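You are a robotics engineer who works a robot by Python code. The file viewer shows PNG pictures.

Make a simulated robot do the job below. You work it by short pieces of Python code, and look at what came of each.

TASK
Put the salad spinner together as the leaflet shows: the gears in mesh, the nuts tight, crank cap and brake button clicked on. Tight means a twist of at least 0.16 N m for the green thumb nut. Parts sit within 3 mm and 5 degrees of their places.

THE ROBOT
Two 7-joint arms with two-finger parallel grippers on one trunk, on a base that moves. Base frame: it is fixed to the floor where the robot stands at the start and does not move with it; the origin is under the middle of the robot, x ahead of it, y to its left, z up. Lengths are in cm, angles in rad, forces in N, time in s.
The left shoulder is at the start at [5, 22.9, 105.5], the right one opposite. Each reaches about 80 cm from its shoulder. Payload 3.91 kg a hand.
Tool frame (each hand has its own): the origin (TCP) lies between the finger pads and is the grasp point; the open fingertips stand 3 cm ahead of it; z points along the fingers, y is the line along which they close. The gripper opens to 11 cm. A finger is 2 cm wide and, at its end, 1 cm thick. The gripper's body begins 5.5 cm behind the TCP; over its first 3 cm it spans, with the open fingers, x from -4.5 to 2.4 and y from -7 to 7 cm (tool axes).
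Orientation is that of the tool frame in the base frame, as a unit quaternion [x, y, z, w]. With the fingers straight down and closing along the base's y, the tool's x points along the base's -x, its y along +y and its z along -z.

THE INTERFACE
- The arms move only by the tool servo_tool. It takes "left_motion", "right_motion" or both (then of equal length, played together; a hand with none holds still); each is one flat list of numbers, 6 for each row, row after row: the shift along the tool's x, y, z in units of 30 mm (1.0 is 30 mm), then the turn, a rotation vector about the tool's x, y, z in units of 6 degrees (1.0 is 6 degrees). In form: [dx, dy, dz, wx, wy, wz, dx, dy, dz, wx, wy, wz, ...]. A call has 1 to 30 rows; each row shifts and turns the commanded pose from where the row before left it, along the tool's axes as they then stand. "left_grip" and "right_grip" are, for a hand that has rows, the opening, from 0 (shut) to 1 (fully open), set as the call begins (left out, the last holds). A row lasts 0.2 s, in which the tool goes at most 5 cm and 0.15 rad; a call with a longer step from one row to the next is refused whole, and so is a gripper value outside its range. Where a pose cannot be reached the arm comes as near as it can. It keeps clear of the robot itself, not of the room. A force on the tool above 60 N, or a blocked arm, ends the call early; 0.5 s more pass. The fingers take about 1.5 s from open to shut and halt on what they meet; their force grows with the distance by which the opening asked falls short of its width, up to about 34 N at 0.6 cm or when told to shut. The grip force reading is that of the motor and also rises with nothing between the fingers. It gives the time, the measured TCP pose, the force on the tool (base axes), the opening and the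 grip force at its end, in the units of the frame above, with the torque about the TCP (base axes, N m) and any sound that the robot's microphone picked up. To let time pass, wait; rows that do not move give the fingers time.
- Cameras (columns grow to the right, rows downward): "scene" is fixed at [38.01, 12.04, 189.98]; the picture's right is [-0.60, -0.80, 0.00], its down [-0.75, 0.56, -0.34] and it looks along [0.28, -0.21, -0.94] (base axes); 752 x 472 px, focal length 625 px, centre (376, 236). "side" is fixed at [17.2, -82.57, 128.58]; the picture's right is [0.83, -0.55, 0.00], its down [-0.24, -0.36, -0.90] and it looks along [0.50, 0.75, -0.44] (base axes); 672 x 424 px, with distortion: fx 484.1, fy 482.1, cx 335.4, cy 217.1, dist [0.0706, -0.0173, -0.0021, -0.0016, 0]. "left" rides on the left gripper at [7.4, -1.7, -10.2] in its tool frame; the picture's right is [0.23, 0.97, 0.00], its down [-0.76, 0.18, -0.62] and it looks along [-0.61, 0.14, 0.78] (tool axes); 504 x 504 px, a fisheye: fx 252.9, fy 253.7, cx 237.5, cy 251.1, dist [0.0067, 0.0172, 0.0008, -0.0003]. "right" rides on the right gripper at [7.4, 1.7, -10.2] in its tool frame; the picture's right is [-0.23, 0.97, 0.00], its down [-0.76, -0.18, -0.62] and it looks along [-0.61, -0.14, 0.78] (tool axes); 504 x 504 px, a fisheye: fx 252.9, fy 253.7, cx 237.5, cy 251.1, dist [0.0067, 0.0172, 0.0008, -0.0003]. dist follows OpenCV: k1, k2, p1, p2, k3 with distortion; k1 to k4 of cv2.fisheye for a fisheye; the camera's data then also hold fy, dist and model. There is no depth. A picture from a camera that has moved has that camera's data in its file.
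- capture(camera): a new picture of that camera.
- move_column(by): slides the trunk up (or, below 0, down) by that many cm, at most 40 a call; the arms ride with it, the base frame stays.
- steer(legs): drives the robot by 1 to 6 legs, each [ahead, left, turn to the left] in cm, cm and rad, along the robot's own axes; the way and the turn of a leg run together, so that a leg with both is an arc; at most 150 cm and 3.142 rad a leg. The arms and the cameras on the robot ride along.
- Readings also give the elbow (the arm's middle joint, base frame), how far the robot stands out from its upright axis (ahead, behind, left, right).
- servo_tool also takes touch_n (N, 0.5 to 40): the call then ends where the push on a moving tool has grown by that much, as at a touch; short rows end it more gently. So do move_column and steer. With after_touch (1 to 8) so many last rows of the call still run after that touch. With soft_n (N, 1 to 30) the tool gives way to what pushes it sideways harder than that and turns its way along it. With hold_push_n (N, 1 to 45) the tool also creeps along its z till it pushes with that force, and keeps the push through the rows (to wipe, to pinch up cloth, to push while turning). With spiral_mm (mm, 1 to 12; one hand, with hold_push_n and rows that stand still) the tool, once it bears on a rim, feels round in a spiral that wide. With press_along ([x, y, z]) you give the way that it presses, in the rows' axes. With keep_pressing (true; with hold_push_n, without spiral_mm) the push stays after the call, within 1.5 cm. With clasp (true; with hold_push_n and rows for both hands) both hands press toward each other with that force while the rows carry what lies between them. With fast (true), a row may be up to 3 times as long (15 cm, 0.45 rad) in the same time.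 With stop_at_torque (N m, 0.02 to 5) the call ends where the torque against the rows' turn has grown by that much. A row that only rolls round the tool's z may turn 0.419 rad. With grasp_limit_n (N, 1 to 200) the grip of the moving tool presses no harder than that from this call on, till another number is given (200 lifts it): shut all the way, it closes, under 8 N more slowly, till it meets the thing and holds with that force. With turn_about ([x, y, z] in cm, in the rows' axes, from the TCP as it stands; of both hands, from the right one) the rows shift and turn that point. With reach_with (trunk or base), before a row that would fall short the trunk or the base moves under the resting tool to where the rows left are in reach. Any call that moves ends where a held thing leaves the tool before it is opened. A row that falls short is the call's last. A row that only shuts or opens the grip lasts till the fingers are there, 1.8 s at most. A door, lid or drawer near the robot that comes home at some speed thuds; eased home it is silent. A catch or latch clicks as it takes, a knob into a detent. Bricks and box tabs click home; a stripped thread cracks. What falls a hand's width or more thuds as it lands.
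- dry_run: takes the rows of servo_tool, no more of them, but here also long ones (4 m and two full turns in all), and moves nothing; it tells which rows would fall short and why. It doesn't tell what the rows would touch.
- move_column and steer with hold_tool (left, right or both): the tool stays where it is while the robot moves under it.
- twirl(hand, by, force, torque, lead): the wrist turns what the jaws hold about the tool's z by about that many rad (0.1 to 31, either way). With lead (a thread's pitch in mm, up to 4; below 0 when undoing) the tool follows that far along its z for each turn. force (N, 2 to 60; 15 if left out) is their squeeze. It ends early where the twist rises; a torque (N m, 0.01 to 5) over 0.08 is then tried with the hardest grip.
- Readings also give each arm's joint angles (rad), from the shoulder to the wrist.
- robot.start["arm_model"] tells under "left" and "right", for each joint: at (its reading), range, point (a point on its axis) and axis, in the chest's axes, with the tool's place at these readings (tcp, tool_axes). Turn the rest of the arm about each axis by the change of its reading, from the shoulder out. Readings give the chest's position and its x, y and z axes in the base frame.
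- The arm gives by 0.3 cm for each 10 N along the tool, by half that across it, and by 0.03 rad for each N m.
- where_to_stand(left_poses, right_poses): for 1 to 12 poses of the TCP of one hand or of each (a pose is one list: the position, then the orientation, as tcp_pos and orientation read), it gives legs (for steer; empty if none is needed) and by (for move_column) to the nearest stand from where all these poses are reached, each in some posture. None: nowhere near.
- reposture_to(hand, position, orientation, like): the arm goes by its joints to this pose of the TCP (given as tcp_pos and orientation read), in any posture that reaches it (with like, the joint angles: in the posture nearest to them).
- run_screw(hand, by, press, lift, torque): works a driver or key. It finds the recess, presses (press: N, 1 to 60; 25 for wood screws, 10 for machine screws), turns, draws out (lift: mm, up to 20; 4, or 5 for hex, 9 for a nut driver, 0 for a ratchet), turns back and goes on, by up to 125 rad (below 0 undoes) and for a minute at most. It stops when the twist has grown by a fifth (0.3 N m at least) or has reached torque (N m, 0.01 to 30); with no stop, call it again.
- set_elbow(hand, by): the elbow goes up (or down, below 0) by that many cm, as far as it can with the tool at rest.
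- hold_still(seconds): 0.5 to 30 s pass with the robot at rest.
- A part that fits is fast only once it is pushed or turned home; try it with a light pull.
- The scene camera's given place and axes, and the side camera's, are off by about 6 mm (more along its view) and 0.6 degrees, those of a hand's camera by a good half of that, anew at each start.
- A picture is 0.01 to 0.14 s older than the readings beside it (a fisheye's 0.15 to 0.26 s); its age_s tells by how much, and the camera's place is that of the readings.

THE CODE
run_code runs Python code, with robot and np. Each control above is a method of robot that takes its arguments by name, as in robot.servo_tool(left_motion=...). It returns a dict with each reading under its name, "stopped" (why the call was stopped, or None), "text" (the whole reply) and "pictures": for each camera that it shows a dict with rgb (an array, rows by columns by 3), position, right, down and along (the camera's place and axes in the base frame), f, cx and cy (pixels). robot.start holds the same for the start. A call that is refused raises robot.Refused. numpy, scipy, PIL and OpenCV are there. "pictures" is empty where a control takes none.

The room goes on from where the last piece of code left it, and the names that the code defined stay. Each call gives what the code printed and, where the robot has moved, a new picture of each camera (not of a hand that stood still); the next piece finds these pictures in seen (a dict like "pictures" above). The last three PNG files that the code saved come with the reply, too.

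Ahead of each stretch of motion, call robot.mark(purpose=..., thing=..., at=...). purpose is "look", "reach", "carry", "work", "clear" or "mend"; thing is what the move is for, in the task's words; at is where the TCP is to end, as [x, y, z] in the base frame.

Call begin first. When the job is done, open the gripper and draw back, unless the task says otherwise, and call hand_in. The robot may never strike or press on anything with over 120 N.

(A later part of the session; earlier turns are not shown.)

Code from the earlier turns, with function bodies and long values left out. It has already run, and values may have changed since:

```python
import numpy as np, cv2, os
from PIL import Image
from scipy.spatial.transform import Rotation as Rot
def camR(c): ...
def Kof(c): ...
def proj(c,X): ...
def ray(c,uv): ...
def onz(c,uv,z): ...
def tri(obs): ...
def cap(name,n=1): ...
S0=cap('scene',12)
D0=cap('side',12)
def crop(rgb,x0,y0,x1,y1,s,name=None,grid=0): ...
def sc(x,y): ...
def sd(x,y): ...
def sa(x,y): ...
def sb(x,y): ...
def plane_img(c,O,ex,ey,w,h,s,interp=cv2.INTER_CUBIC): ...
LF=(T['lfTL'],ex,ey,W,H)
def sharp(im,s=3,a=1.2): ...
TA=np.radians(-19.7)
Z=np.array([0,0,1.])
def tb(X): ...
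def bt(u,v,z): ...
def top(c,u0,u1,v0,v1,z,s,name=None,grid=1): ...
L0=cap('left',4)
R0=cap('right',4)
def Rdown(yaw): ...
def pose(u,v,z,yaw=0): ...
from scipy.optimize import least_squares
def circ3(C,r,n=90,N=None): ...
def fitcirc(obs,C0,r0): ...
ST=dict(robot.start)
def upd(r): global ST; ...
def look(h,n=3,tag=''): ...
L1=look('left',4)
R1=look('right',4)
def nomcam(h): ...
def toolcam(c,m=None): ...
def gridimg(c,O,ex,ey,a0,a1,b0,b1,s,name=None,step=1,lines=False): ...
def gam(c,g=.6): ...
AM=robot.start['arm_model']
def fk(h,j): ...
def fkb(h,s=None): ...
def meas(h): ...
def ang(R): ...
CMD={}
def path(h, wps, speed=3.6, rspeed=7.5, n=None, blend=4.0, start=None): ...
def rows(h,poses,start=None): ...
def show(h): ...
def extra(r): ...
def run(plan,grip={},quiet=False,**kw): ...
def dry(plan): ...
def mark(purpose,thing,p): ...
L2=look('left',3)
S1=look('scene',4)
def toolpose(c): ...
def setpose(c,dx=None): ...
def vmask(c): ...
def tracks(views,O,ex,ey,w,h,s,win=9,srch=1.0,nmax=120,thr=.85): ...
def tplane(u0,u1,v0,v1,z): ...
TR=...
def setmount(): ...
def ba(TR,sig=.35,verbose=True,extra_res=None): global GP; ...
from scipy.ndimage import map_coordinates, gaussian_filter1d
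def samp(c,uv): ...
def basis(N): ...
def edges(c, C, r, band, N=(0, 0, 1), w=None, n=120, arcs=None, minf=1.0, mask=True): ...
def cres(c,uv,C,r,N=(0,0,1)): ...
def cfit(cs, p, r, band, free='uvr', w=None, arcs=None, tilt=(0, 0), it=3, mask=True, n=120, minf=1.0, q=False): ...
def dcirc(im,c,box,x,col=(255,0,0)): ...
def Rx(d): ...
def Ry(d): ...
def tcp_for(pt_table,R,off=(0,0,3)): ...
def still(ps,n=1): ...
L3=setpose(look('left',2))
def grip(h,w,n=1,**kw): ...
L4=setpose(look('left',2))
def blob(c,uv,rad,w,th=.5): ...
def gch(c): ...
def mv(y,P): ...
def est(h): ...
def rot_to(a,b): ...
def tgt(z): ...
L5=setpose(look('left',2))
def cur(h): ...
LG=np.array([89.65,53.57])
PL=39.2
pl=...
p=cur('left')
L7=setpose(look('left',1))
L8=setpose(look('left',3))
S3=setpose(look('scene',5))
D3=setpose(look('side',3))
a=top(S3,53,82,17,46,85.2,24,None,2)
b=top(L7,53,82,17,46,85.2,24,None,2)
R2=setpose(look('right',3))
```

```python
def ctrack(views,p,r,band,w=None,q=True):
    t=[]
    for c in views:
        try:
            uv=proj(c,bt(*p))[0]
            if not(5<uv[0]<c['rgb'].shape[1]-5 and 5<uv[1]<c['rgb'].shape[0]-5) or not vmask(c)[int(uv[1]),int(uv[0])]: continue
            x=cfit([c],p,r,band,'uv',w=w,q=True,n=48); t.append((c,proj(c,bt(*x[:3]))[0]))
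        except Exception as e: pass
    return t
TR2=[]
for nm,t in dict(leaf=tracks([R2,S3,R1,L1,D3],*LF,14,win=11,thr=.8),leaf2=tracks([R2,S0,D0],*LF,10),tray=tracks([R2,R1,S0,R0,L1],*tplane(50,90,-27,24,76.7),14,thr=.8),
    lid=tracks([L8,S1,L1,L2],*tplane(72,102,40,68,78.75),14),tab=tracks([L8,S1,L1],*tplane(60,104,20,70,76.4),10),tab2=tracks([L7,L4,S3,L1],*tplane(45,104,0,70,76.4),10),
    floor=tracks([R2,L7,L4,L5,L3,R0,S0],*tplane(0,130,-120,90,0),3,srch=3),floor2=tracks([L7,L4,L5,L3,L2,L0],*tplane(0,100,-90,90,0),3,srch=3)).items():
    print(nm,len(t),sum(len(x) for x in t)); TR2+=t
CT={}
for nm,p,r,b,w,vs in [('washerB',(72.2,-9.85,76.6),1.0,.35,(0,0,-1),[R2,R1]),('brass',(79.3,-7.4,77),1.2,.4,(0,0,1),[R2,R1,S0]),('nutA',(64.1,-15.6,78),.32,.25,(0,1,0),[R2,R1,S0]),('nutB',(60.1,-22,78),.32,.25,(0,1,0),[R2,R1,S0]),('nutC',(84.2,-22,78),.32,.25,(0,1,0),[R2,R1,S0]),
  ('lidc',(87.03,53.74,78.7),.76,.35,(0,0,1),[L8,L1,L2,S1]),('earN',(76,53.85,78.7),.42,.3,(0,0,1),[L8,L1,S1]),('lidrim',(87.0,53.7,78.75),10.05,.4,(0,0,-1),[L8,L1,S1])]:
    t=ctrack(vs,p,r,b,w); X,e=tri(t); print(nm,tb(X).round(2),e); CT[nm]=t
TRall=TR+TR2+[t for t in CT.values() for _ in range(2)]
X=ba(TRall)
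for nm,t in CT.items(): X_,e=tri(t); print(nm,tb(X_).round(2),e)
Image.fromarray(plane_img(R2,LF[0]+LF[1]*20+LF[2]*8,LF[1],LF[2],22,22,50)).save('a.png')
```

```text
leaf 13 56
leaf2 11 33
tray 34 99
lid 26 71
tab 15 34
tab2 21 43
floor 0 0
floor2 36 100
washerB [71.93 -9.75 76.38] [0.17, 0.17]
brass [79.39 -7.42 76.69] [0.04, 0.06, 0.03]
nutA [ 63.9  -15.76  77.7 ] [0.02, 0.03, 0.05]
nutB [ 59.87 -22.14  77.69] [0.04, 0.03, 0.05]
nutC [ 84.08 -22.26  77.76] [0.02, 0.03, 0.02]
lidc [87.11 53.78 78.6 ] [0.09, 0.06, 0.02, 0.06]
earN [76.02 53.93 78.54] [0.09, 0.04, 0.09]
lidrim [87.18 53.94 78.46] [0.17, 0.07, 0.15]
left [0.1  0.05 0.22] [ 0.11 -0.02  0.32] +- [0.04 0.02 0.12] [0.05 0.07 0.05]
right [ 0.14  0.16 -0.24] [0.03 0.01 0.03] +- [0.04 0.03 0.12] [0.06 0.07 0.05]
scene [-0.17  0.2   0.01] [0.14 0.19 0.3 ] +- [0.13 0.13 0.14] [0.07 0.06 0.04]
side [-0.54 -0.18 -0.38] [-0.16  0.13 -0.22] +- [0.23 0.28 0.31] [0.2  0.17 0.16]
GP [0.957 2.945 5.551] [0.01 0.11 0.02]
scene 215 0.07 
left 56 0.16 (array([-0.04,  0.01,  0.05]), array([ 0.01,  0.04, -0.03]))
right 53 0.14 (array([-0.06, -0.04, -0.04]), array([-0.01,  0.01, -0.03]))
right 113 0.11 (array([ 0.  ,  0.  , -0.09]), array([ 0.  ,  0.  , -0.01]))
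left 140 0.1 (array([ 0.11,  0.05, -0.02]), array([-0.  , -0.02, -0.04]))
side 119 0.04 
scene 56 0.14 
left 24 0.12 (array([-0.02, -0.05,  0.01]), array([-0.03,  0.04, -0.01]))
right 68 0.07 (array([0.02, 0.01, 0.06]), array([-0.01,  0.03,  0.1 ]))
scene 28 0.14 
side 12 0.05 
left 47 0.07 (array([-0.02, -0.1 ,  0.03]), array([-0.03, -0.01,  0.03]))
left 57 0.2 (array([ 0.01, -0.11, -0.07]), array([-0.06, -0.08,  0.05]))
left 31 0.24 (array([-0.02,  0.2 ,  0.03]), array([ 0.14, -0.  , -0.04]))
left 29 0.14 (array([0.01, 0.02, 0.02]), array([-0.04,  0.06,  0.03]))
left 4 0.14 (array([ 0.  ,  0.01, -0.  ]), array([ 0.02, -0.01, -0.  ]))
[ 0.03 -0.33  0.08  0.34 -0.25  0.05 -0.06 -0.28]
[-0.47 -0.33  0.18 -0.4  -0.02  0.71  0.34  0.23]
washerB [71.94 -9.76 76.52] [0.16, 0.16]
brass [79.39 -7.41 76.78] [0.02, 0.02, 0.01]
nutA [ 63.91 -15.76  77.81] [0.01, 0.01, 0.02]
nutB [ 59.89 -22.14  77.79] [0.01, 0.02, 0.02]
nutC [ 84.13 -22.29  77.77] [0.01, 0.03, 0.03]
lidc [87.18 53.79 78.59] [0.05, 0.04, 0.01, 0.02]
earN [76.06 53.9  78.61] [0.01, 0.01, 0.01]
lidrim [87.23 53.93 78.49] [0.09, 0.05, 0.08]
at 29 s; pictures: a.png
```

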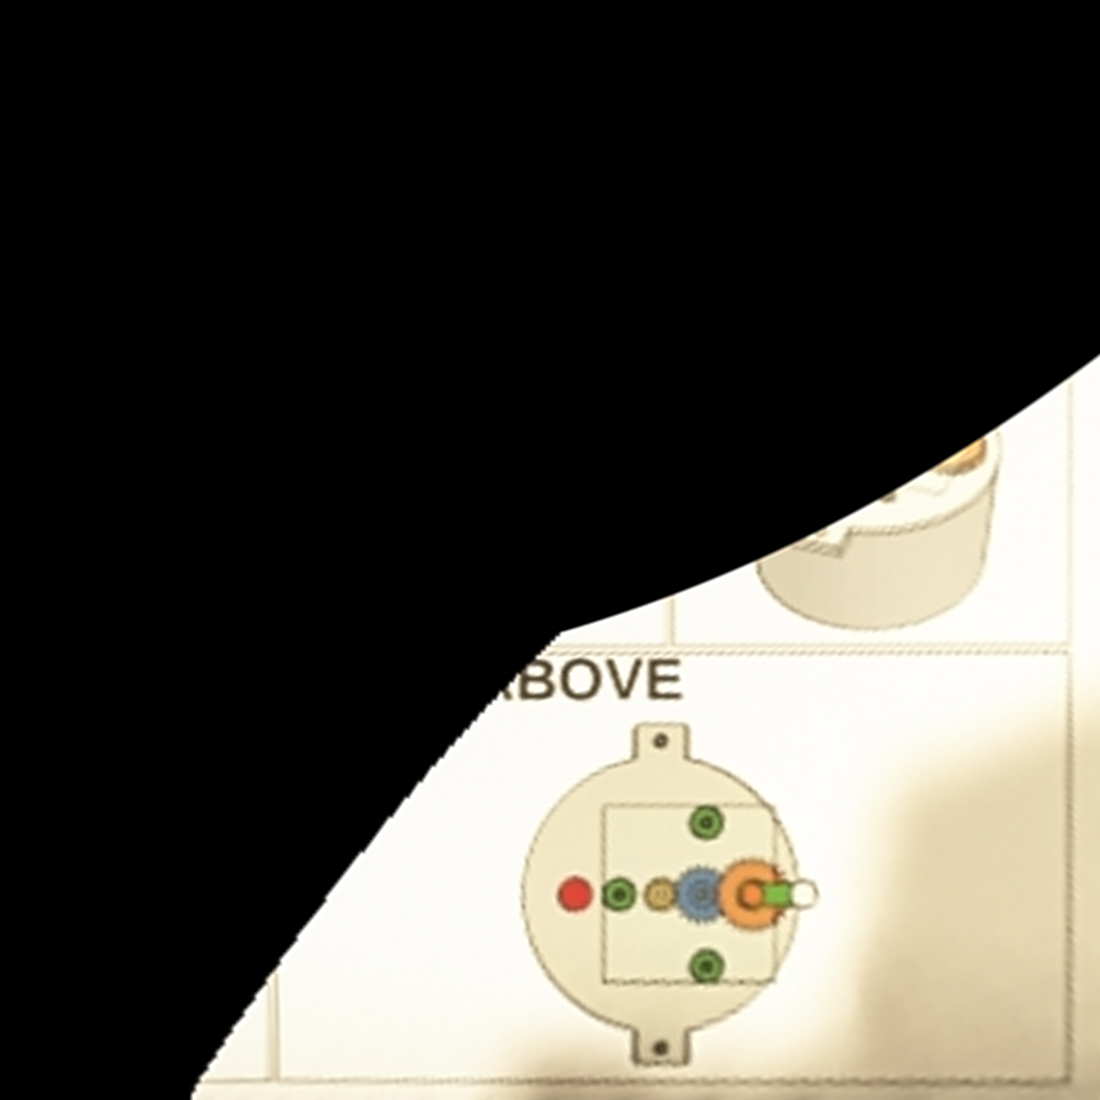

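```python
def ledges(c,A,B,nrm,band,w=None,n=12,minf=1.,mask=True):
    out=[]; m=41; rr=np.linspace(-band,band,m); M=vmask(c) if mask else None
    for t in np.linspace(.08,.92,n):
        P=A+(B-A)*t; uv=proj(c,P+rr[:,None]*nrm)
        if uv.min()<1 or uv[:,0].max()>c['rgb'].shape[1]-2 or uv[:,1].max()>c['rgb'].shape[0]-2: continue
        if mask and not M[int(uv[m//2,1]),int(uv[m//2,0])]: continue
        st=np.linalg.norm(uv[-1]-uv[0])/(m-1); g=gaussian_filter1d(samp(c,uv),.6/st,axis=0,order=1,mode='nearest')/st
        g=np.linalg.norm(g,axis=1) if w is None else g@np.array(w,float); k=g.argmax()
        if k in(0,m-1) or g[k]<minf: continue
        e=(g[k-1]-g[k+1])/(2*(g[k-1]-2*g[k]+g[k+1])); out.append(proj(c,P+(rr[k]+e*(rr[1]-rr[0]))*nrm)[0])
    return np.array(out).reshape(-1,2)
def lres(c,uv,A,B):
    n=np.cross(A-c['position'],B-c['position']); n/=np.linalg.norm(n); return ray(c,uv)@n*c['f']
def frame(x):  # u v z yaw(deg) tu tv
    R=rot_to(Z,bt(x[4],x[5],1))*Rot.from_euler('z',TA+np.radians(x[3])); return bt(*x[:3]),R
def rect(x):
    O,R=frame(x); a,b=x[6]/2,x[7]/2; return [O+R.apply(p) for p in([a,b,0],[-a,b,0],[-a,-b,0],[a,-b,0])],R
def rfit(cs,x0,free,band,w=None,it=3,sides=(0,1,2,3),mask=True,n=14):
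    # x: u v z yaw tu tv length width ; free letters u v z y t l w
    x=np.array(x0,float); ii=[k for k,ch in enumerate('uvzyttlw') if ch in free]
    for k in range(it):
        P,R=rect(x); Ns=[R.apply(v) for v in([0,1,0],[-1,0,0],[0,-1,0],[1,0,0])]
        E=[(c,i,ledges(c,P[i],P[(i+1)%4],Ns[i],band*(1 if k<it-1 else .6),w,n,mask=mask)) for c in cs for i in sides]
        def res(y):
            z=x.copy(); z[ii]=y; P,_=rect(z); return np.concatenate([lres(c,e,P[i],P[(i+1)%4]) for c,i,e in E if len(e)])
        s=least_squares(res,x[ii],loss='cauchy',f_scale=.4); x[ii]=s.x
    print('rect',x[:3].round(3),'yaw',x[3].round(2),'tilt',np.degrees(x[4:6]).round(2),'size',x[6:].round(2),'med',np.median(abs(s.fun)).round(2),[len(e) for _,_,e in E]); return x
def dline(im,c,box,pts,col=(255,0,0),closed=True):
    x0,y0,s=box; pts=list(pts)+([pts[0]] if closed else [])
    for A,B in zip(pts[:-1],pts[1:]):
        for p in proj(c,A+(B-A)*np.linspace(0,1,max(2,int(np.linalg.norm(B-A)*8)))[:,None]): cv2.circle(im,(int((p[0]-x0+.5)*s),int((p[1]-y0+.5)*s)),1,col,-1)
bar=rfit([R2,R1,S0],[75.7,-17.2,77,10,0,0,17.2,1.5],'uvzylw',.35,w=(0,0,-1))
O,Rb=frame(bar)
a=gridimg(gam(toolcam(R2),1.3),[0,0,0],[0,1,0],[0,0,1],-1.5,1.5,3,11,110,None,.5)
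xa=R2['R'].apply([0,1,0]); b=gridimg(gam(R2,1.3),O*[1,1,0],xa,-Z,-1.5,1.5,-82,-75,125,None,.5)
c=gridimg(D0,O*[1,1,0],D0['right'],-Z,-1.5,1.5,-82,-75,125,None,.5)
d=top(gam(R2,1.3),74.2,77.2,-19,-16,80.4,290,None,.5)
Image.fromarray(np.hstack([b[:870],c[:870],d[:870]])).save('a.png')
```

```text
rect [ 75.778 -17.356  77.163] yaw 10.5 tilt [0. 0.] size [17.44  1.58] med 0.08 [14, 14, 8, 14, 14, 14, 14, 14, 14, 14, 14, 14]
at 29 s; pictures: a.png
```

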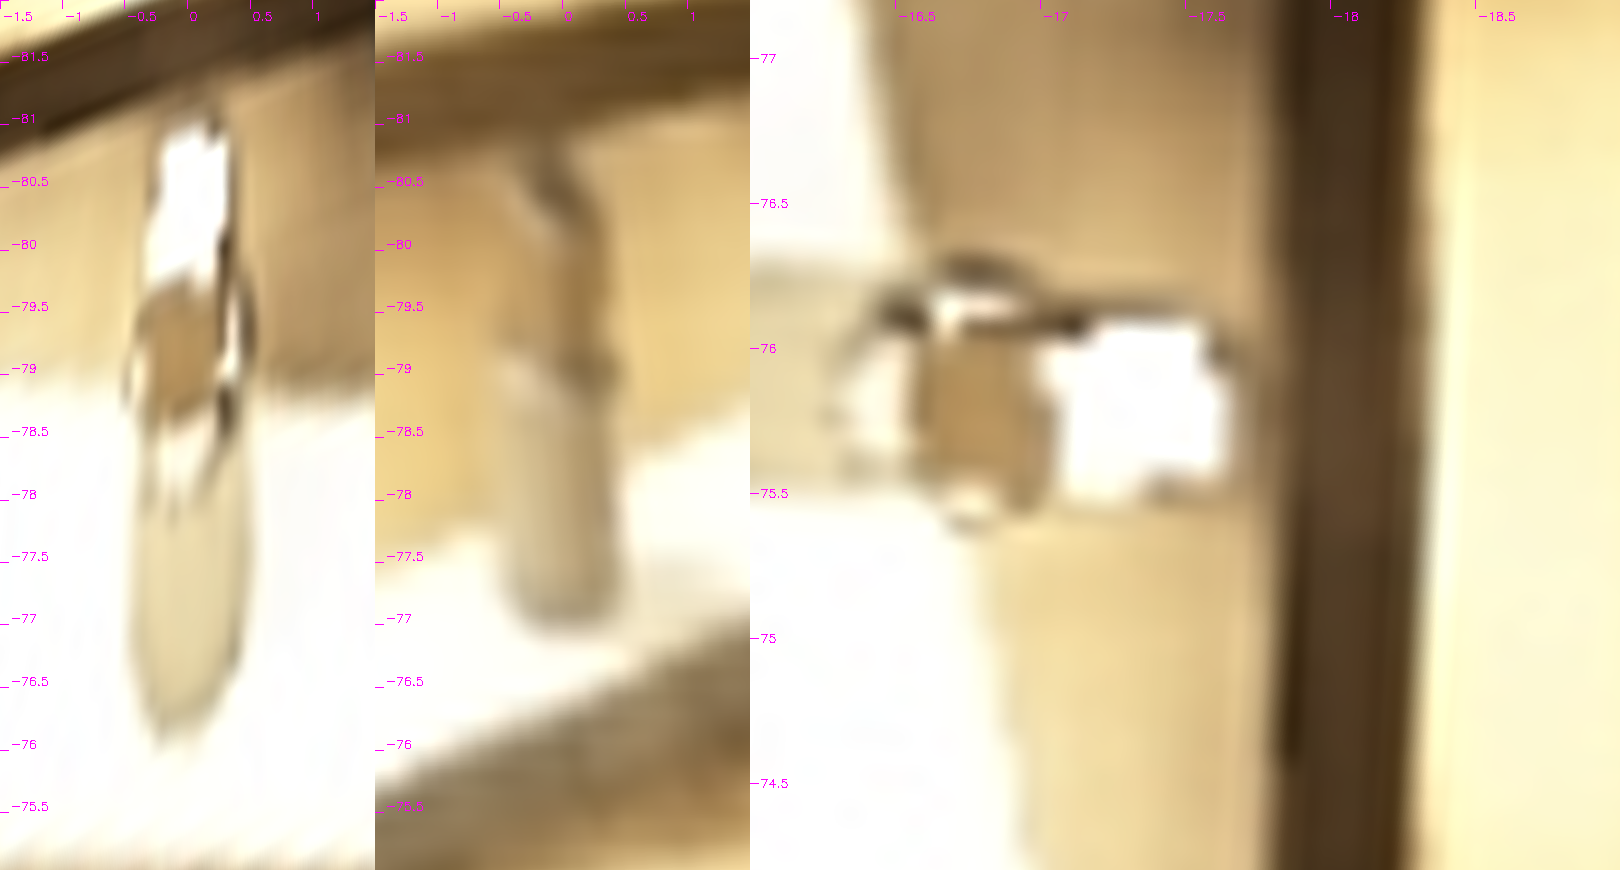

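```python
def bias(c): return tb(c['P']-CMD[c['hand']][0])
print(bias(R2))
G=np.array([bar[0],bar[1],80.5])-bias(R2)*.7
mark('reach','drive bar',G)
r=run({'right':path('right',[(G+[0,0,2.5],Rdown(-79.5)),(G,Rdown(-79.5))],speed=1.5,blend=1.5)})
R3=setpose(look('right',1)); b3=rfit([R3],bar,'uvy',.35,w=(0,0,-1))
assert np.linalg.norm(b3[:2]-bar[:2])<.3
r=grip('right',0,grasp_limit_n=18)
assert .5<ST['right_grip_width']<1.1
bk=cfit([S3,L7],(67.35,31.75,85.1),8.55,.3,'uvzr',w=(0,-1,0))
A=np.array([bk[0],bk[1],93.2])
mark('carry','drive bar',A-[0,0,4])
r=run({'right':still(path('right',[(G+[0,0,9],CMD['right'][1]),((71,10,98),None),(A+[0,-3,4],Rdown(-92.5)),(A,Rdown(-92.5))],speed=3.6,blend=6))})
R4=setpose(look('right',3))
crop(R4['rgb'],60,30,440,300,3.6,'a.png',20)
```

```text
[ 0.11751051  0.00752949 -0.00034998]
right cmd [ 75.7  -17.36  80.5 ] -79.5 [0. 0.] | meas [ 75.83 -17.43  80.62] -79.47 [-0.06 -0.1 ] | fk [ 75.78 -17.35  80.72] -79.42 [ 0.1  -0.03] | F [-0.7 -1.4  5.9] T [0.02 0.02 0.03] w 3.01 gf 0.0 j [-0.888, 2.354, 0.311, 1.665, -1.044, 0.874, -1.384]
t 29.9 stopped None chest [ 29.76  20.26 105.55]
   > right joints allow a turn about the tool's z of: [4.538, -1.745]
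rect [ 75.762 -17.343  77.163] yaw 10.37 tilt [0. 0.] size [17.44  1.58] med 0.14 [10, 14, 7, 14]
right cmd [ 75.7  -17.36  80.5 ] -79.5 [0. 0.] | meas [ 75.85 -17.42  80.6 ] -79.47 [ 0.1  -0.06] | fk [ 75.77 -17.3   80.71] -79.42 [ 0.09 -0.03] | F [ 0.2 -0.9  4.7] T [-0.01  0.05 -0.03] w 0.88 gf 21.1 j [-0.887, 2.354, 0.311, 1.667, -1.045, 0.874, -1.382]
t 31.5 stopped None chest [ 29.79  20.26 105.54]
   > left_mean force: [-0.06, 0.05, 0.06]
   > right_mean force: [-0.35, -0.1, 5.05]
   > right joints allow a turn about the tool's z of: [4.538, -1.745]
circle [67.356 31.678 85.401] r 8.603 tilt [0. 0.] n [119, 98] med 0.17
right cmd [67.36 31.68 93.2 ] -92.5 [0. 0.] | meas [70.97  9.59 97.44] -87.55 [0.22 0.13] | fk [70.91  9.67 97.62] -87.41 [0.23 0.22] | F [-0.   0.4 -0.9] T [ 0.01  0.01 -0.02] w 0.88 gf 21.2 j [-1.157, 2.559, 1.431, 1.857, -1.218, 1.559, -0.372]
t 34.7 stopped None chest [ 29.79  20.24 105.54]
   > right hand out of reach, approached as far as the arm can: row 14 (row 14: joint 1, 2 at its end (1 is at the shoulder); short by 2.5 cm and 0.017 rad)
   > right joints allow a turn about the tool's z of: [3.316, -2.618]
at 35 s; pictures: scene, right, side, a.png
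```

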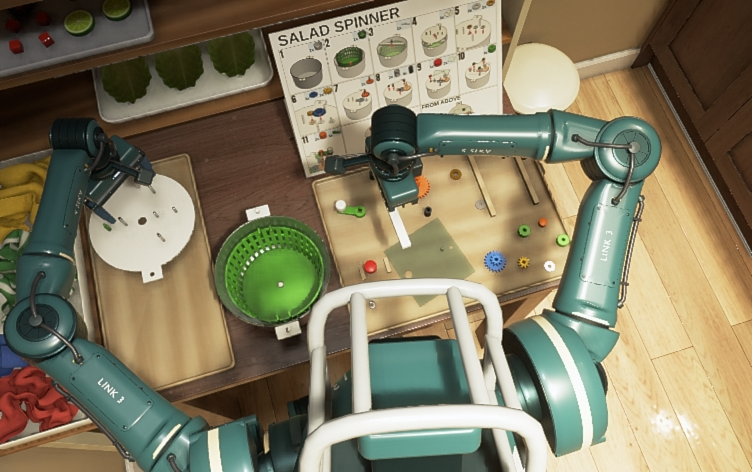

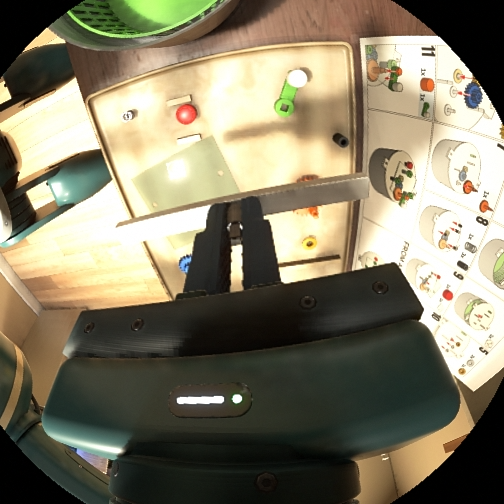

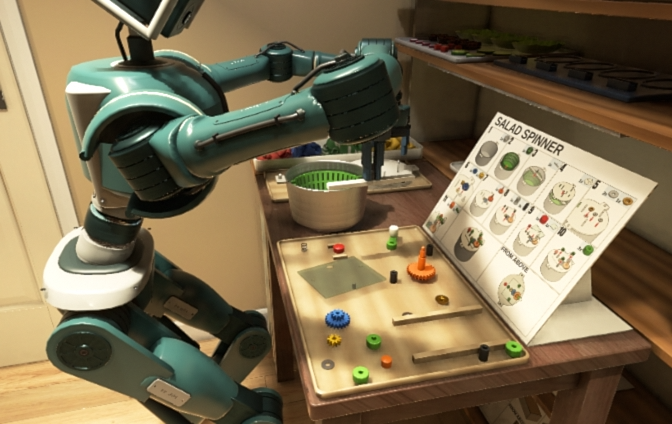

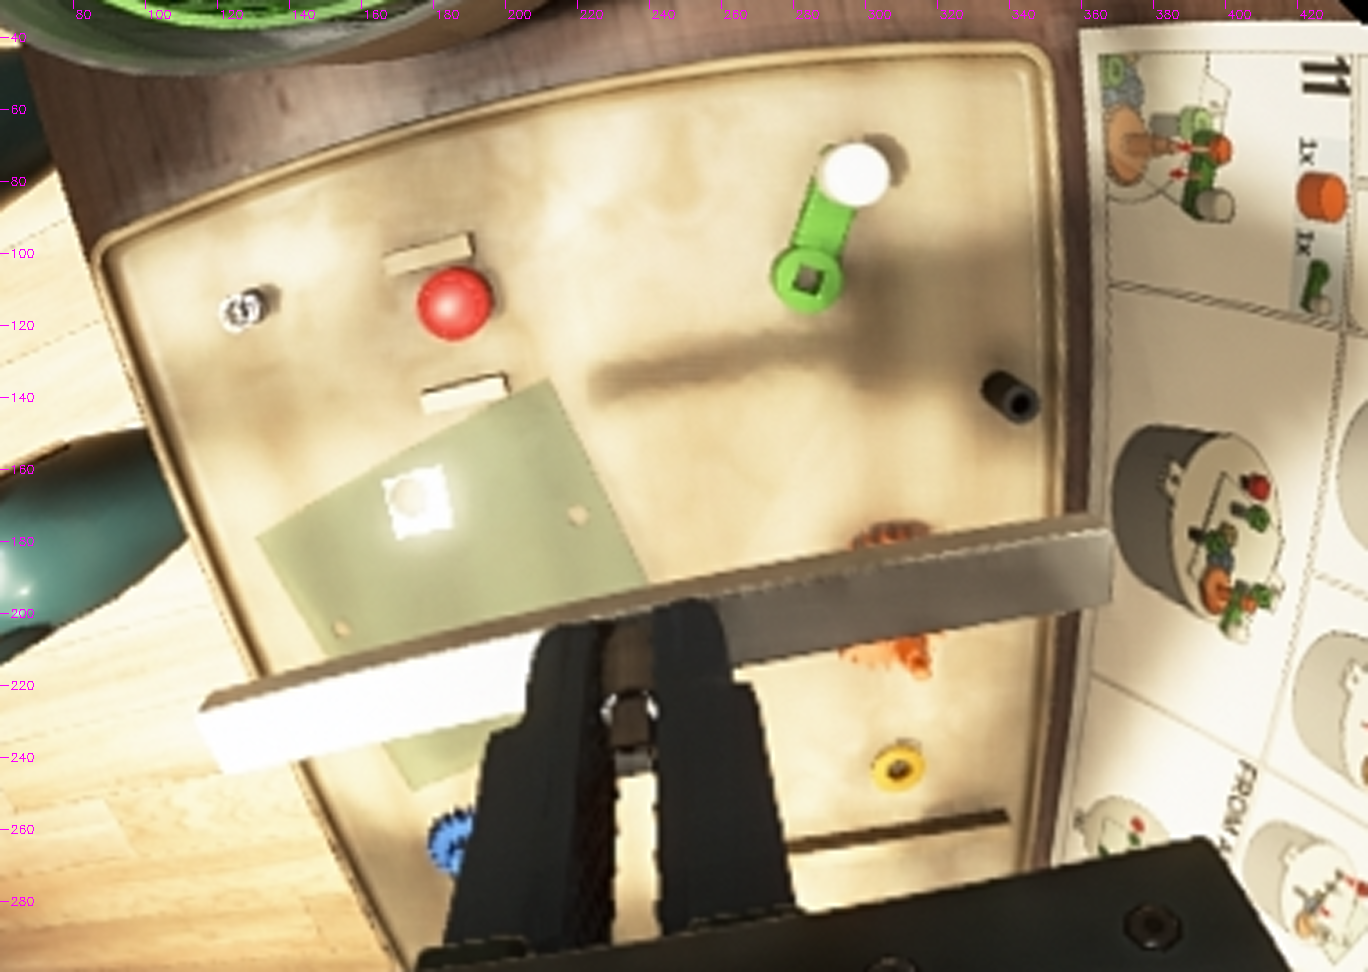

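```python
CMD['right']=est('right')
pl=path('right',[(A+[0,-3,4],Rdown(-92.5)),(A,Rdown(-92.5))]); dry({'right':pl})
crop(gam(R3,1.2)['rgb'],160,150,320,270,8,'a.png',10)
Image.fromarray(plane_img(R4,*LF,36)).save('b.png')
Rrel=R4['R']*R3['R'].inv(); c0=tb(R4['P']+Rrel.apply(bt(*b3[:3])-R3['P']))
b4=rfit([R4],[*c0,10.37-8,0,0,17.44,1.58],'uvzy',.25,sides=(1,2,3)); print(c0,R4['R'].inv().apply(bt(*b4[:3])-R4['P']))
im=crop(R4['rgb'],100,150,390,270,5,None,20); dline(im,R4,(100,150,5),rect(b4)[0]); Image.fromarray(im).save('c.png')
j0=np.array(ST['right_joint angles']); j1=j0.copy(); j1[0]+=np.pi; j1[1]=np.pi-j0[1]; j1[2]-=np.pi
for t in np.linspace(0,1,7):
    p,R,pts=fk('right',j0+(j1-j0)*t); print(p.round(1),R[:,2].round(2),pts[3].round(1))
```

```text
9 right hand would fall short: row 1, 2, 3, 4, 5, 6, 7, 8, 9 (row 1: joint 1, 2 at its end (1 is at the shoulder); short by 0.7 cm and 0.0 rad; another posture of the arm reaches the last pose; with reach_with the robot looks for a place from which the rows are in reach)
rect [70.952  9.765 94.197] yaw 2.37 tilt [0. 0.] size [17.44  1.58] med 0.13 [14, 9, 14]
[70.91353711  9.70751903 94.06876569] [ 0.07779169 -0.00714116  3.3119317 ]
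[ 41.2 -10.4  -7.9] [ 0.  0. -1.] [ 29.8 -38.3  10.6]
[ 43.4 -29.6  -2.3] [ 0.13 -0.13 -0.98] [ 18.  -46.4  15.6]
[ 39.1 -41.8  -3. ] [ 0.16  0.03 -0.99] [  8.  -52.   10.5]
[ 38.4 -41.   -9.1] [ 0.17  0.33 -0.93] [  6.9 -53.9   0.5]
[ 41.7 -29.6 -11.6] [ 0.05  0.54 -0.84] [ 15.  -51.8  -5.4]
[ 42.3 -16.3  -9.6] [-0.09  0.43 -0.9 ] [ 25.4 -46.3  -1.5]
[ 41.2 -10.4  -7.9] [ 0.  0. -1.] [ 29.8 -38.3  10.6]
at 35 s; pictures: scene, side, a.png, b.png, c.png
```

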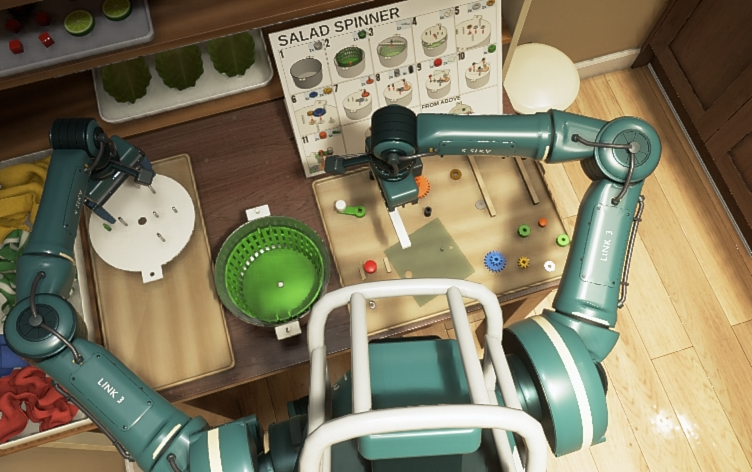

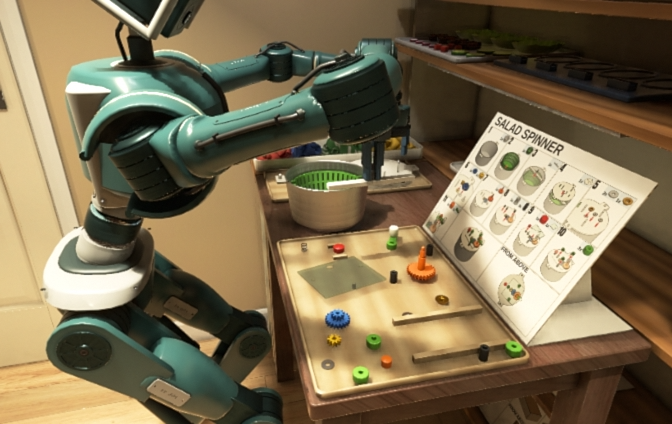

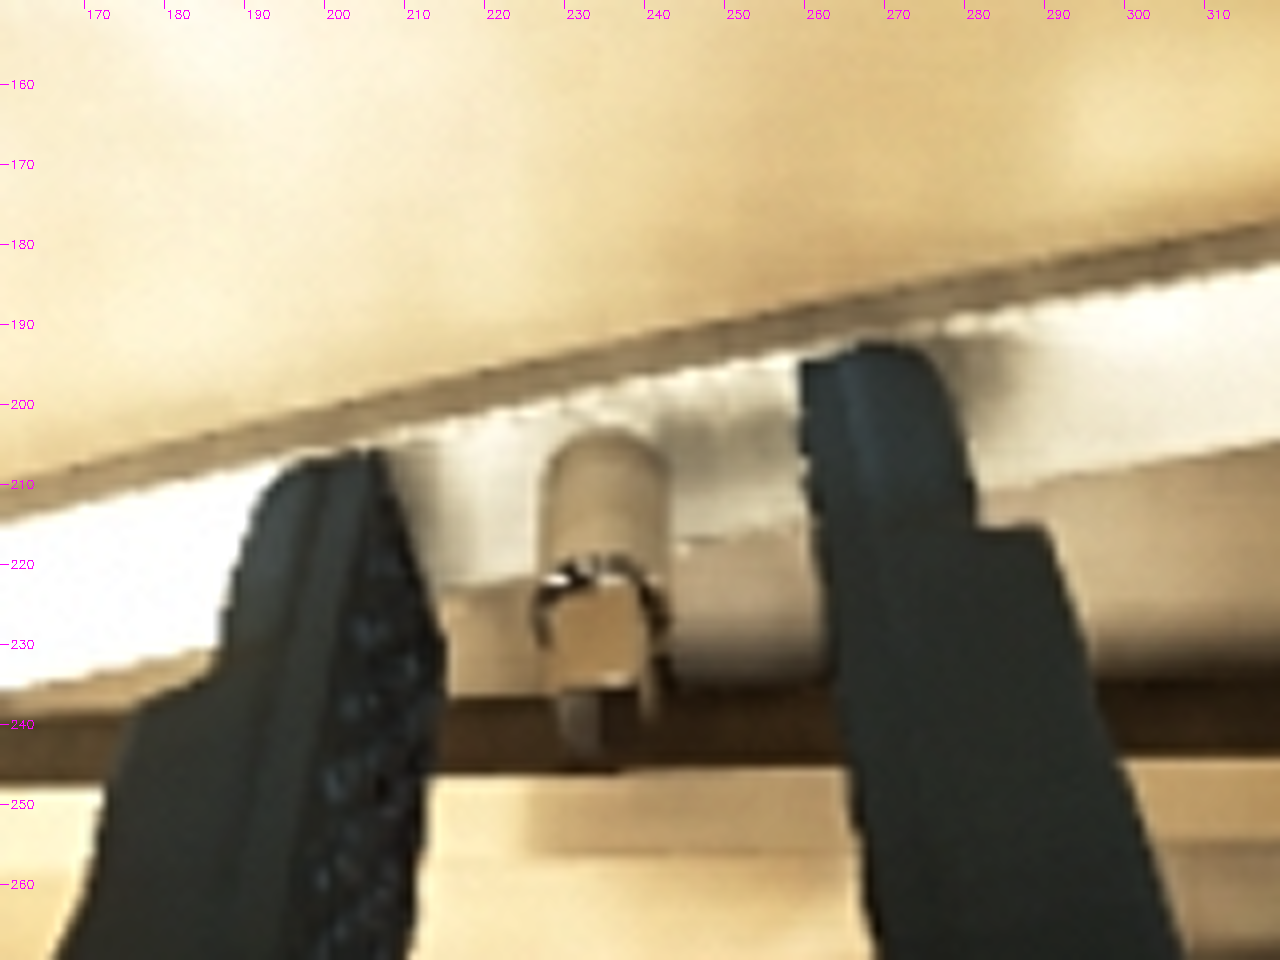

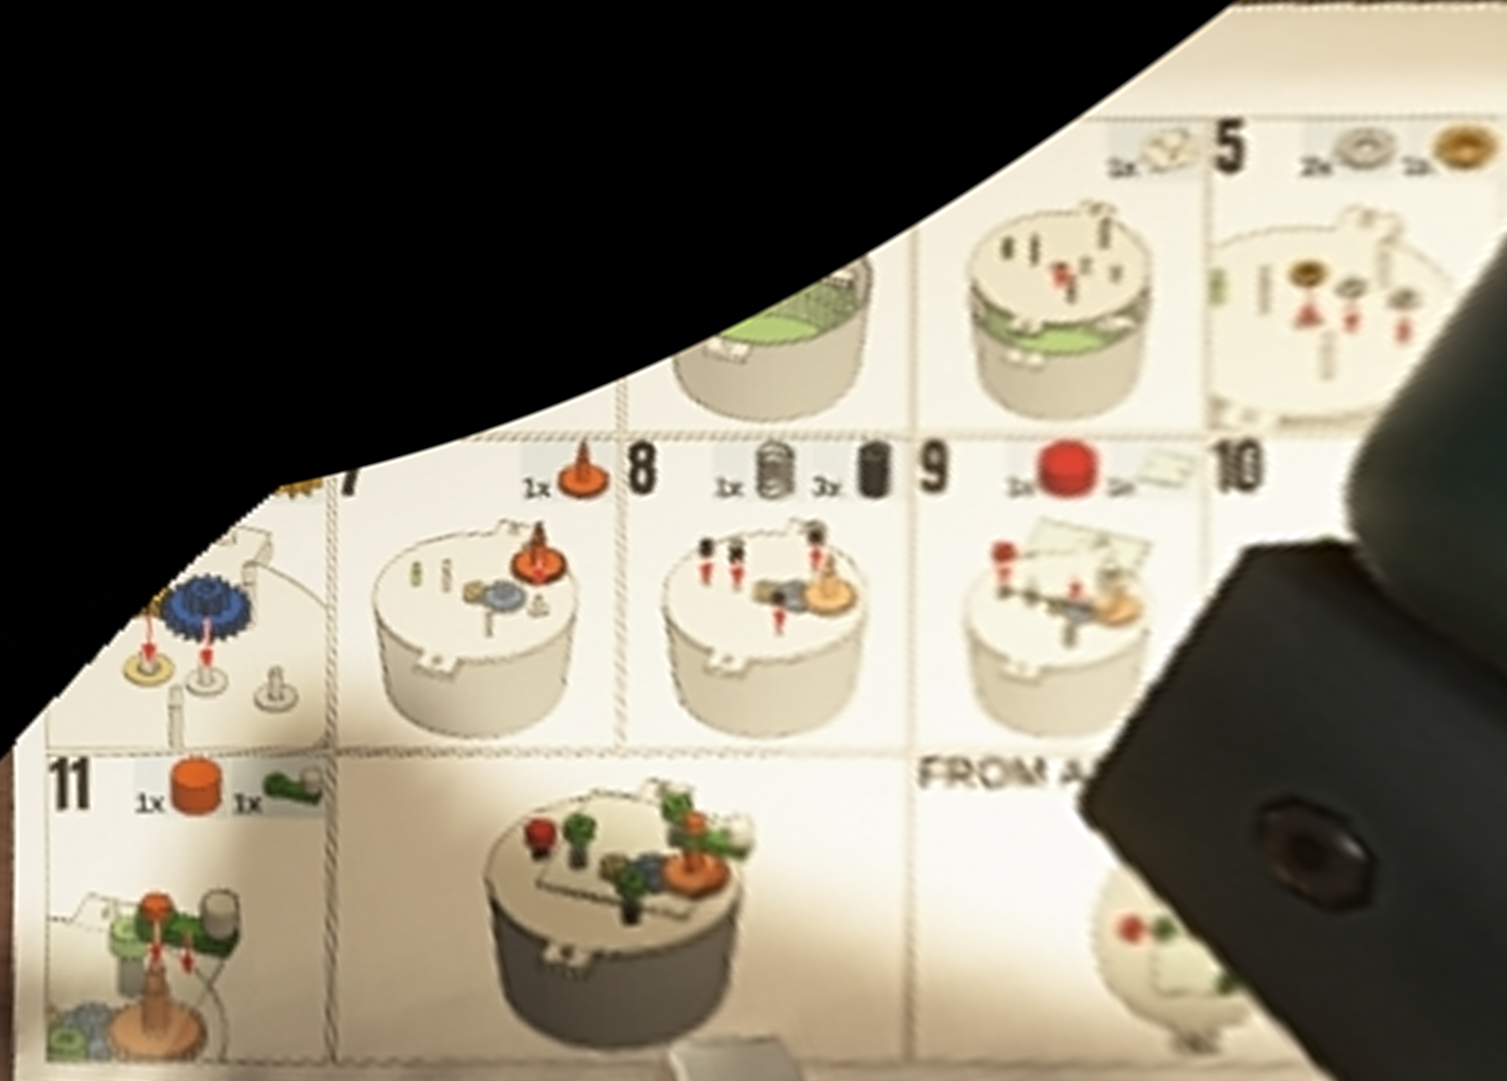

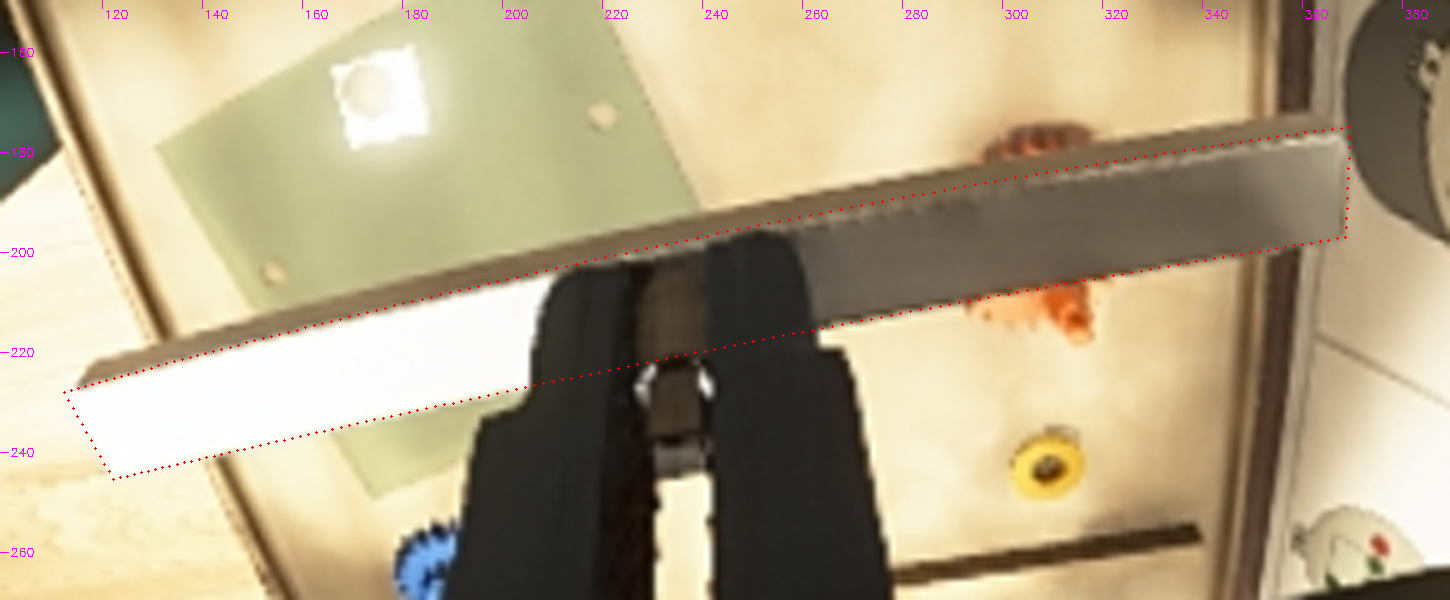

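```python
CH=(bt(29.81,20.22,105.52),np.array(ST['chest axes']).T)
def fkw(h,j):
    p,R,pts=fk(h,j); return CH[0]+CH[1]@p,Rot.from_matrix(CH[1]@R),[CH[0]+CH[1]@q for q in pts]
def ik(h,p,R,like,wl=.02):
    lo,hi=np.array(AM[h]['range']).T
    def res(j):
        q,Q,_=fkw(h,j); return np.r_[q-p,20*(Q.inv()*R).as_rotvec(),wl*(j-like)]
    s=least_squares(res,np.clip(like,lo+.03,hi-.03),bounds=(lo+.02,hi-.02)); return s.x,np.linalg.norm(s.fun[:6])
def segd(P,A,B):
    t=np.clip((P-A)@(B-A)/((B-A)@(B-A)+1e-9),0,1); return np.linalg.norm(P-(A+t[:,None]*(B-A)),axis=1)
p0=fkw('right',j0)[0]; cands=[]
for u in(52,58,64,70):
  for v in(-22,-14,-8,-2,10,32):
    for z in(98,103):
      for j1l in(1.5,2.0):
        j,e=ik('right',bt(u,v,z),Rdown(-90),np.array([j1l,1.0,-1.6,2.0,-1.2,1.5,-.8]),.3)
        if e>.3: continue
        F=[fkw('right',j0+(j-j0)*t) for t in np.linspace(0,1,15)]; P=np.array([f[0] for f in F])
        dev=segd(P,p0,P[-1]).max(); L=np.linalg.norm(np.diff(P,axis=0),axis=1).sum()+np.linalg.norm(P[-1]-bt(67,32,96)); tilt=max(np.degrees(np.arccos(-f[1].apply([0,0,1])[2])) for f in F)
        cands.append((round(L),u,v,z,round(dev,1),tb(P)[:,2].min().round(1),tb(P)[:,0].max().round(1),round(tilt),j.round(2)))
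for c in sorted([c for c in cands if c[4]<19 and c[5]>93],key=lambda c:c[0])[:10]: print(c)
print(); 
for c in [c for c in cands if c[2]==32][:4]: print(c)
```

```text
(88, 52, -2, 103, np.float64(17.4), np.float64(97.6), np.float64(71.4), 19, array([ 2.09,  1.15, -1.31,  2.47, -0.84,  1.83, -0.13]))
(89, 52, -2, 103, np.float64(17.9), np.float64(97.6), np.float64(71.5), 21, array([ 2.3 ,  1.16, -1.53,  2.47, -0.83,  1.76, -0.19]))
(89, 58, -2, 98, np.float64(18.2), np.float64(97.4), np.float64(71.9), 15, array([ 1.89,  1.13, -1.42,  2.4 , -1.15,  1.76, -0.25]))
(89, 58, -2, 103, np.float64(17.5), np.float64(97.6), np.float64(71.9), 18, array([ 2.01,  1.08, -1.38,  2.3 , -1.01,  1.85, -0.26]))
(90, 52, -14, 103, np.float64(9.7), np.float64(97.6), np.float64(71.0), 17, array([ 0.97,  1.68, -0.26,  2.38, -0.97,  1.99, -0.7 ]))
(90, 58, -2, 98, np.float64(18.6), np.float64(97.6), np.float64(71.9), 17, array([ 2.1 ,  1.13, -1.65,  2.4 , -1.12,  1.67, -0.29]))
(90, 58, -2, 103, np.float64(17.8), np.float64(97.6), np.float64(72.0), 21, array([ 2.21,  1.09, -1.6 ,  2.3 , -0.98,  1.77, -0.31]))
(92, 52, -8, 103, np.float64(13.8), np.float64(97.6), np.float64(71.3), 16, array([ 2.  ,  1.39, -1.22,  2.45, -0.89,  1.97, -0.36]))
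(93, 58, -8, 98, np.float64(14.3), np.float64(97.6), np.float64(71.8), 18, array([ 1.84,  1.35, -1.37,  2.38, -1.18,  1.84, -0.48]))
(93, 58, -8, 103, np.float64(12.9), np.float64(97.6), np.float64(71.8), 16, array([ 1.96,  1.28, -1.32,  2.28, -1.05,  1.95, -0.46]))

(116, 52, 32, 98, np.float64(30.3), np.float64(97.5), np.float64(73.4), 59, array([ 2.06, -0.15, -1.5 ,  1.83, -1.1 ,  1.44,  0.38]))
(116, 52, 32, 98, np.float64(29.4), np.float64(97.6), np.float64(73.7), 64, array([ 2.22, -0.14, -1.61,  1.83, -0.96,  1.3 ,  0.29]))
(117, 52, 32, 103, np.float64(30.7), np.float64(97.6), np.float64(73.4), 62, array([ 2.18, -0.12, -1.45,  1.75, -0.97,  1.49,  0.31]))
(116, 52, 32, 103, np.float64(30.1), np.float64(97.6), np.float64(73.4), 65, array([ 2.32, -0.11, -1.56,  1.75, -0.84,  1.38,  0.22]))
at 35 s; pictures: none, as the robot has not moved
```

```python
Tp=(58,-3,100); jl,e=ik('right',bt(*Tp),Rdown(-90),np.array([1.95,1.13,-1.42,2.4,-1.1,1.8,-.27]),.3); print(jl.round(2),e)
mark('mend','drive bar',Tp)
r=upd(robot.reposture_to(hand='right',position=[float(x) for x in bt(*Tp)],orientation=[float(x) for x in Rdown(-90).as_quat()],like=[float(x) for x in jl]))
CMD['right']=(bt(*Tp),Rdown(-90)); show('right'); extra(r); print(r['time'],r['stopped'])
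pl=still(path('right',[(A+[-1,-5,4],Rdown(-92.5)),(A,Rdown(-92.5))],speed=3.6,blend=5)); dry({'right':pl})
```

```text
[ 1.95  1.15 -1.41  2.36 -1.09  1.8  -0.29] 0.0002744187005490359
Traceback (most recent call last):
  File "code33", line 4, in <module>
    r=upd(robot.reposture_to(hand='right',position=[float(x) for x in bt(*Tp)],orientation=[float(x) for x in Rdown(-90).as_quat()],like=[float(x) for x in jl]))
          ~~~~~~~~~~~~~~~~~~^^^^^^^^^^^^^^^^^^^^^^^^^^^^^^^^^^^^^^^^^^^^^^^^^^^^^^^^^^^^^^^^^^^^^^^^^^^^^^^^^^^^^^^^^^^^^^^^^^^^^^^^^^^^^^^^^^^^^^^^^^^^^^^^^^^^
Refused: it found no way there; nothing moved
at 35 s; pictures: scene, side
```

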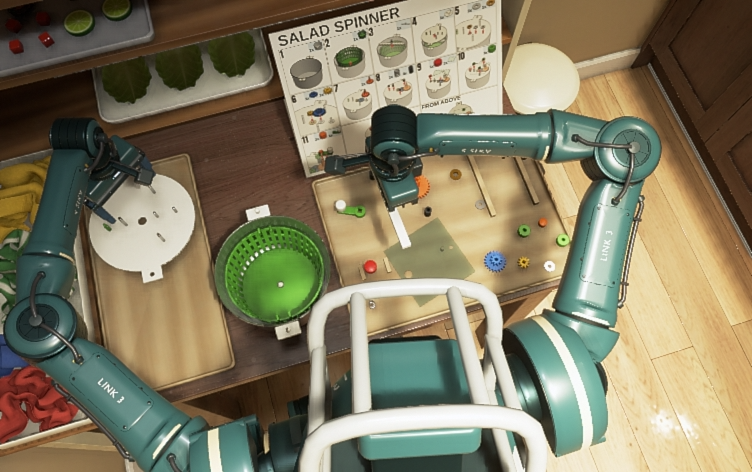

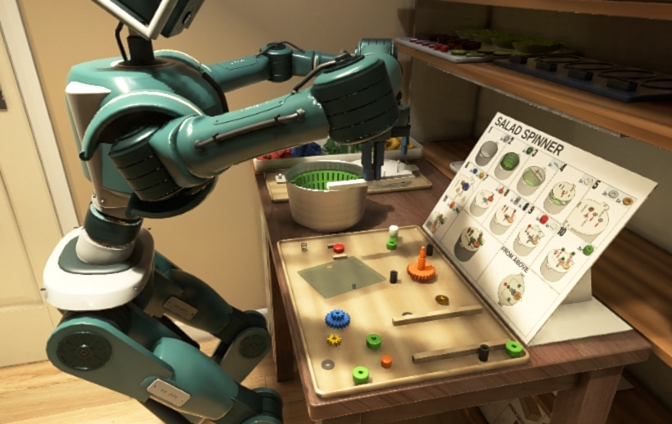

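```python
done=False
for Tp,j1l in [((60,-8,100),1.85),((60,-12,100),1.8),((62,-16,100),1.7),((58,-14,102),1.6),((58,-20,100),1.5),((64,-22,100),1.5)]:
    jl,e=ik('right',bt(*Tp),Rdown(-90),np.array([j1l,1.35,-1.37,2.3,-1.1,1.8,-.5]),.3)
    F=[fkw('right',j0+(jl-j0)*t) for t in np.linspace(0,1,15)]; P=np.array([f[0] for f in F]); print(Tp,jl.round(2),round(e,3),segd(P,p0,P[-1]).max().round(1),tb(P)[:,2].min().round(1))
    mark('mend','drive bar',Tp)
    try:
        r=upd(robot.reposture_to(hand='right',position=[float(x) for x in bt(*Tp)],orientation=[float(x) for x in Rdown(-90).as_quat()],like=[float(x) for x in jl])); done=True; break
    except robot.Refused as ex: print(ex)
if done:
    CMD['right']=(bt(*Tp),Rdown(-90)); show('right'); extra(r); print(r['time'],r['stopped'])
    pl=still(path('right',[(A+[-1,-5,4],Rdown(-92.5)),(A,Rdown(-92.5))],speed=3.6,blend=5)); dry({'right':pl})
```

```text
(60, -8, 100) [ 1.88  1.28 -1.37  2.28 -1.17  1.88 -0.51] 0.001 14.0 97.6
it found no way there; nothing moved
(60, -12, 100) [ 1.85  1.4  -1.34  2.24 -1.2   1.92 -0.66] 0.001 11.9 97.6
right cmd [ 60. -12. 100.] -90.0 [0. 0.] | meas [ 59.97 -11.95 100.09] -90.09 [ 0.12 -0.23] | fk [ 59.96 -11.98 100.02] -90.3 [ 0.   -0.16] | F [-0.6  0.2 -0.4] T [-0.04 -0.    0.01] w 0.88 gf 21.2 j [1.778, 1.393, -1.265, 2.246, -1.208, 1.939, -0.644]
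40.6 None
18 every row is in reach
at 41 s; pictures: scene, right, side
```

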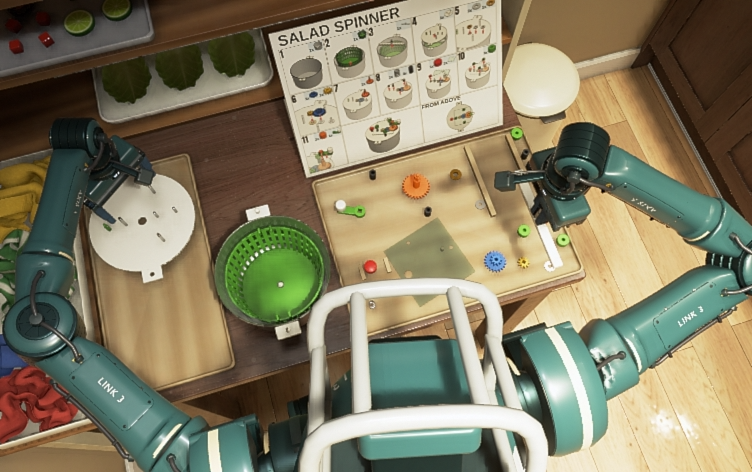

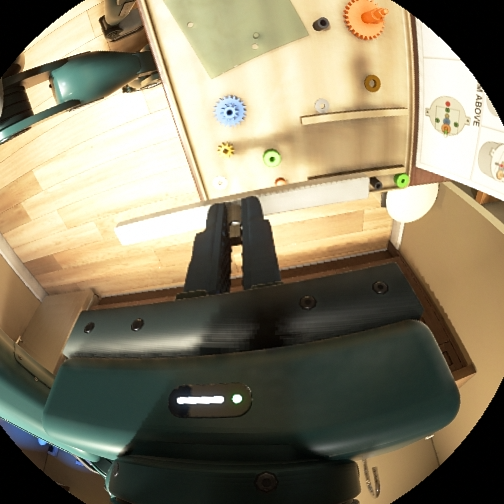

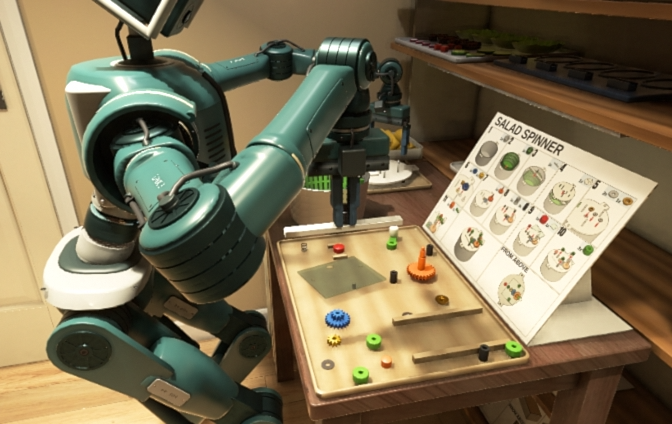

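```python
R5=setpose(look('right',2))
def go(plan,grip={},check=True,**kw):
    if check:
        N=max(len(v) for v in plan.values())
        t=robot.dry_run(**{h+'_motion':rows(h,list(ps)+[ps[-1]]*(N-len(ps))) for h,ps in plan.items()})['text']
        if 'every row is in reach' not in t: raise RuntimeError(t)
    r=run(plan,grip,**kw)
    if 'out of reach' in r['text']:
        for h in plan: CMD[h]=est(h)
        raise RuntimeError('fell short')
    return r
mark('carry','drive bar',A-[0,0,3.7])
r=go({'right':still(path('right',[(A+[-1,-6,4],Rdown(-92.5)),(A-[0,0,1.2],Rdown(-92.5))],speed=3.6,blend=5))})
R6=setpose(look('right',3))
crop(R6['rgb'],60,30,440,300,3.6,'a.png',20)
top(R6,55,80,20,44,86.0,42,'b.png',1)
```

```text
right cmd [67.36 31.68 92.  ] -92.5 [0. 0.] | meas [67.36 31.8  91.89] -92.47 [-0.07 -0.09] | fk [67.39 31.82 91.97] -92.42 [-0.16 -0.05] | F [-0.2 -0.2 -0.6] T [0.01 0.01 0.02] w 0.88 gf 21.6 j [1.702, -0.087, -1.539, 1.477, -1.44, 1.604, 0.035]
t 44.9 stopped None chest [ 29.88  20.27 105.68]
   > right joints allow a turn about the tool's z of: [2.967, -2.967]
at 45 s; pictures: scene, right, side, a.png, b.png
```

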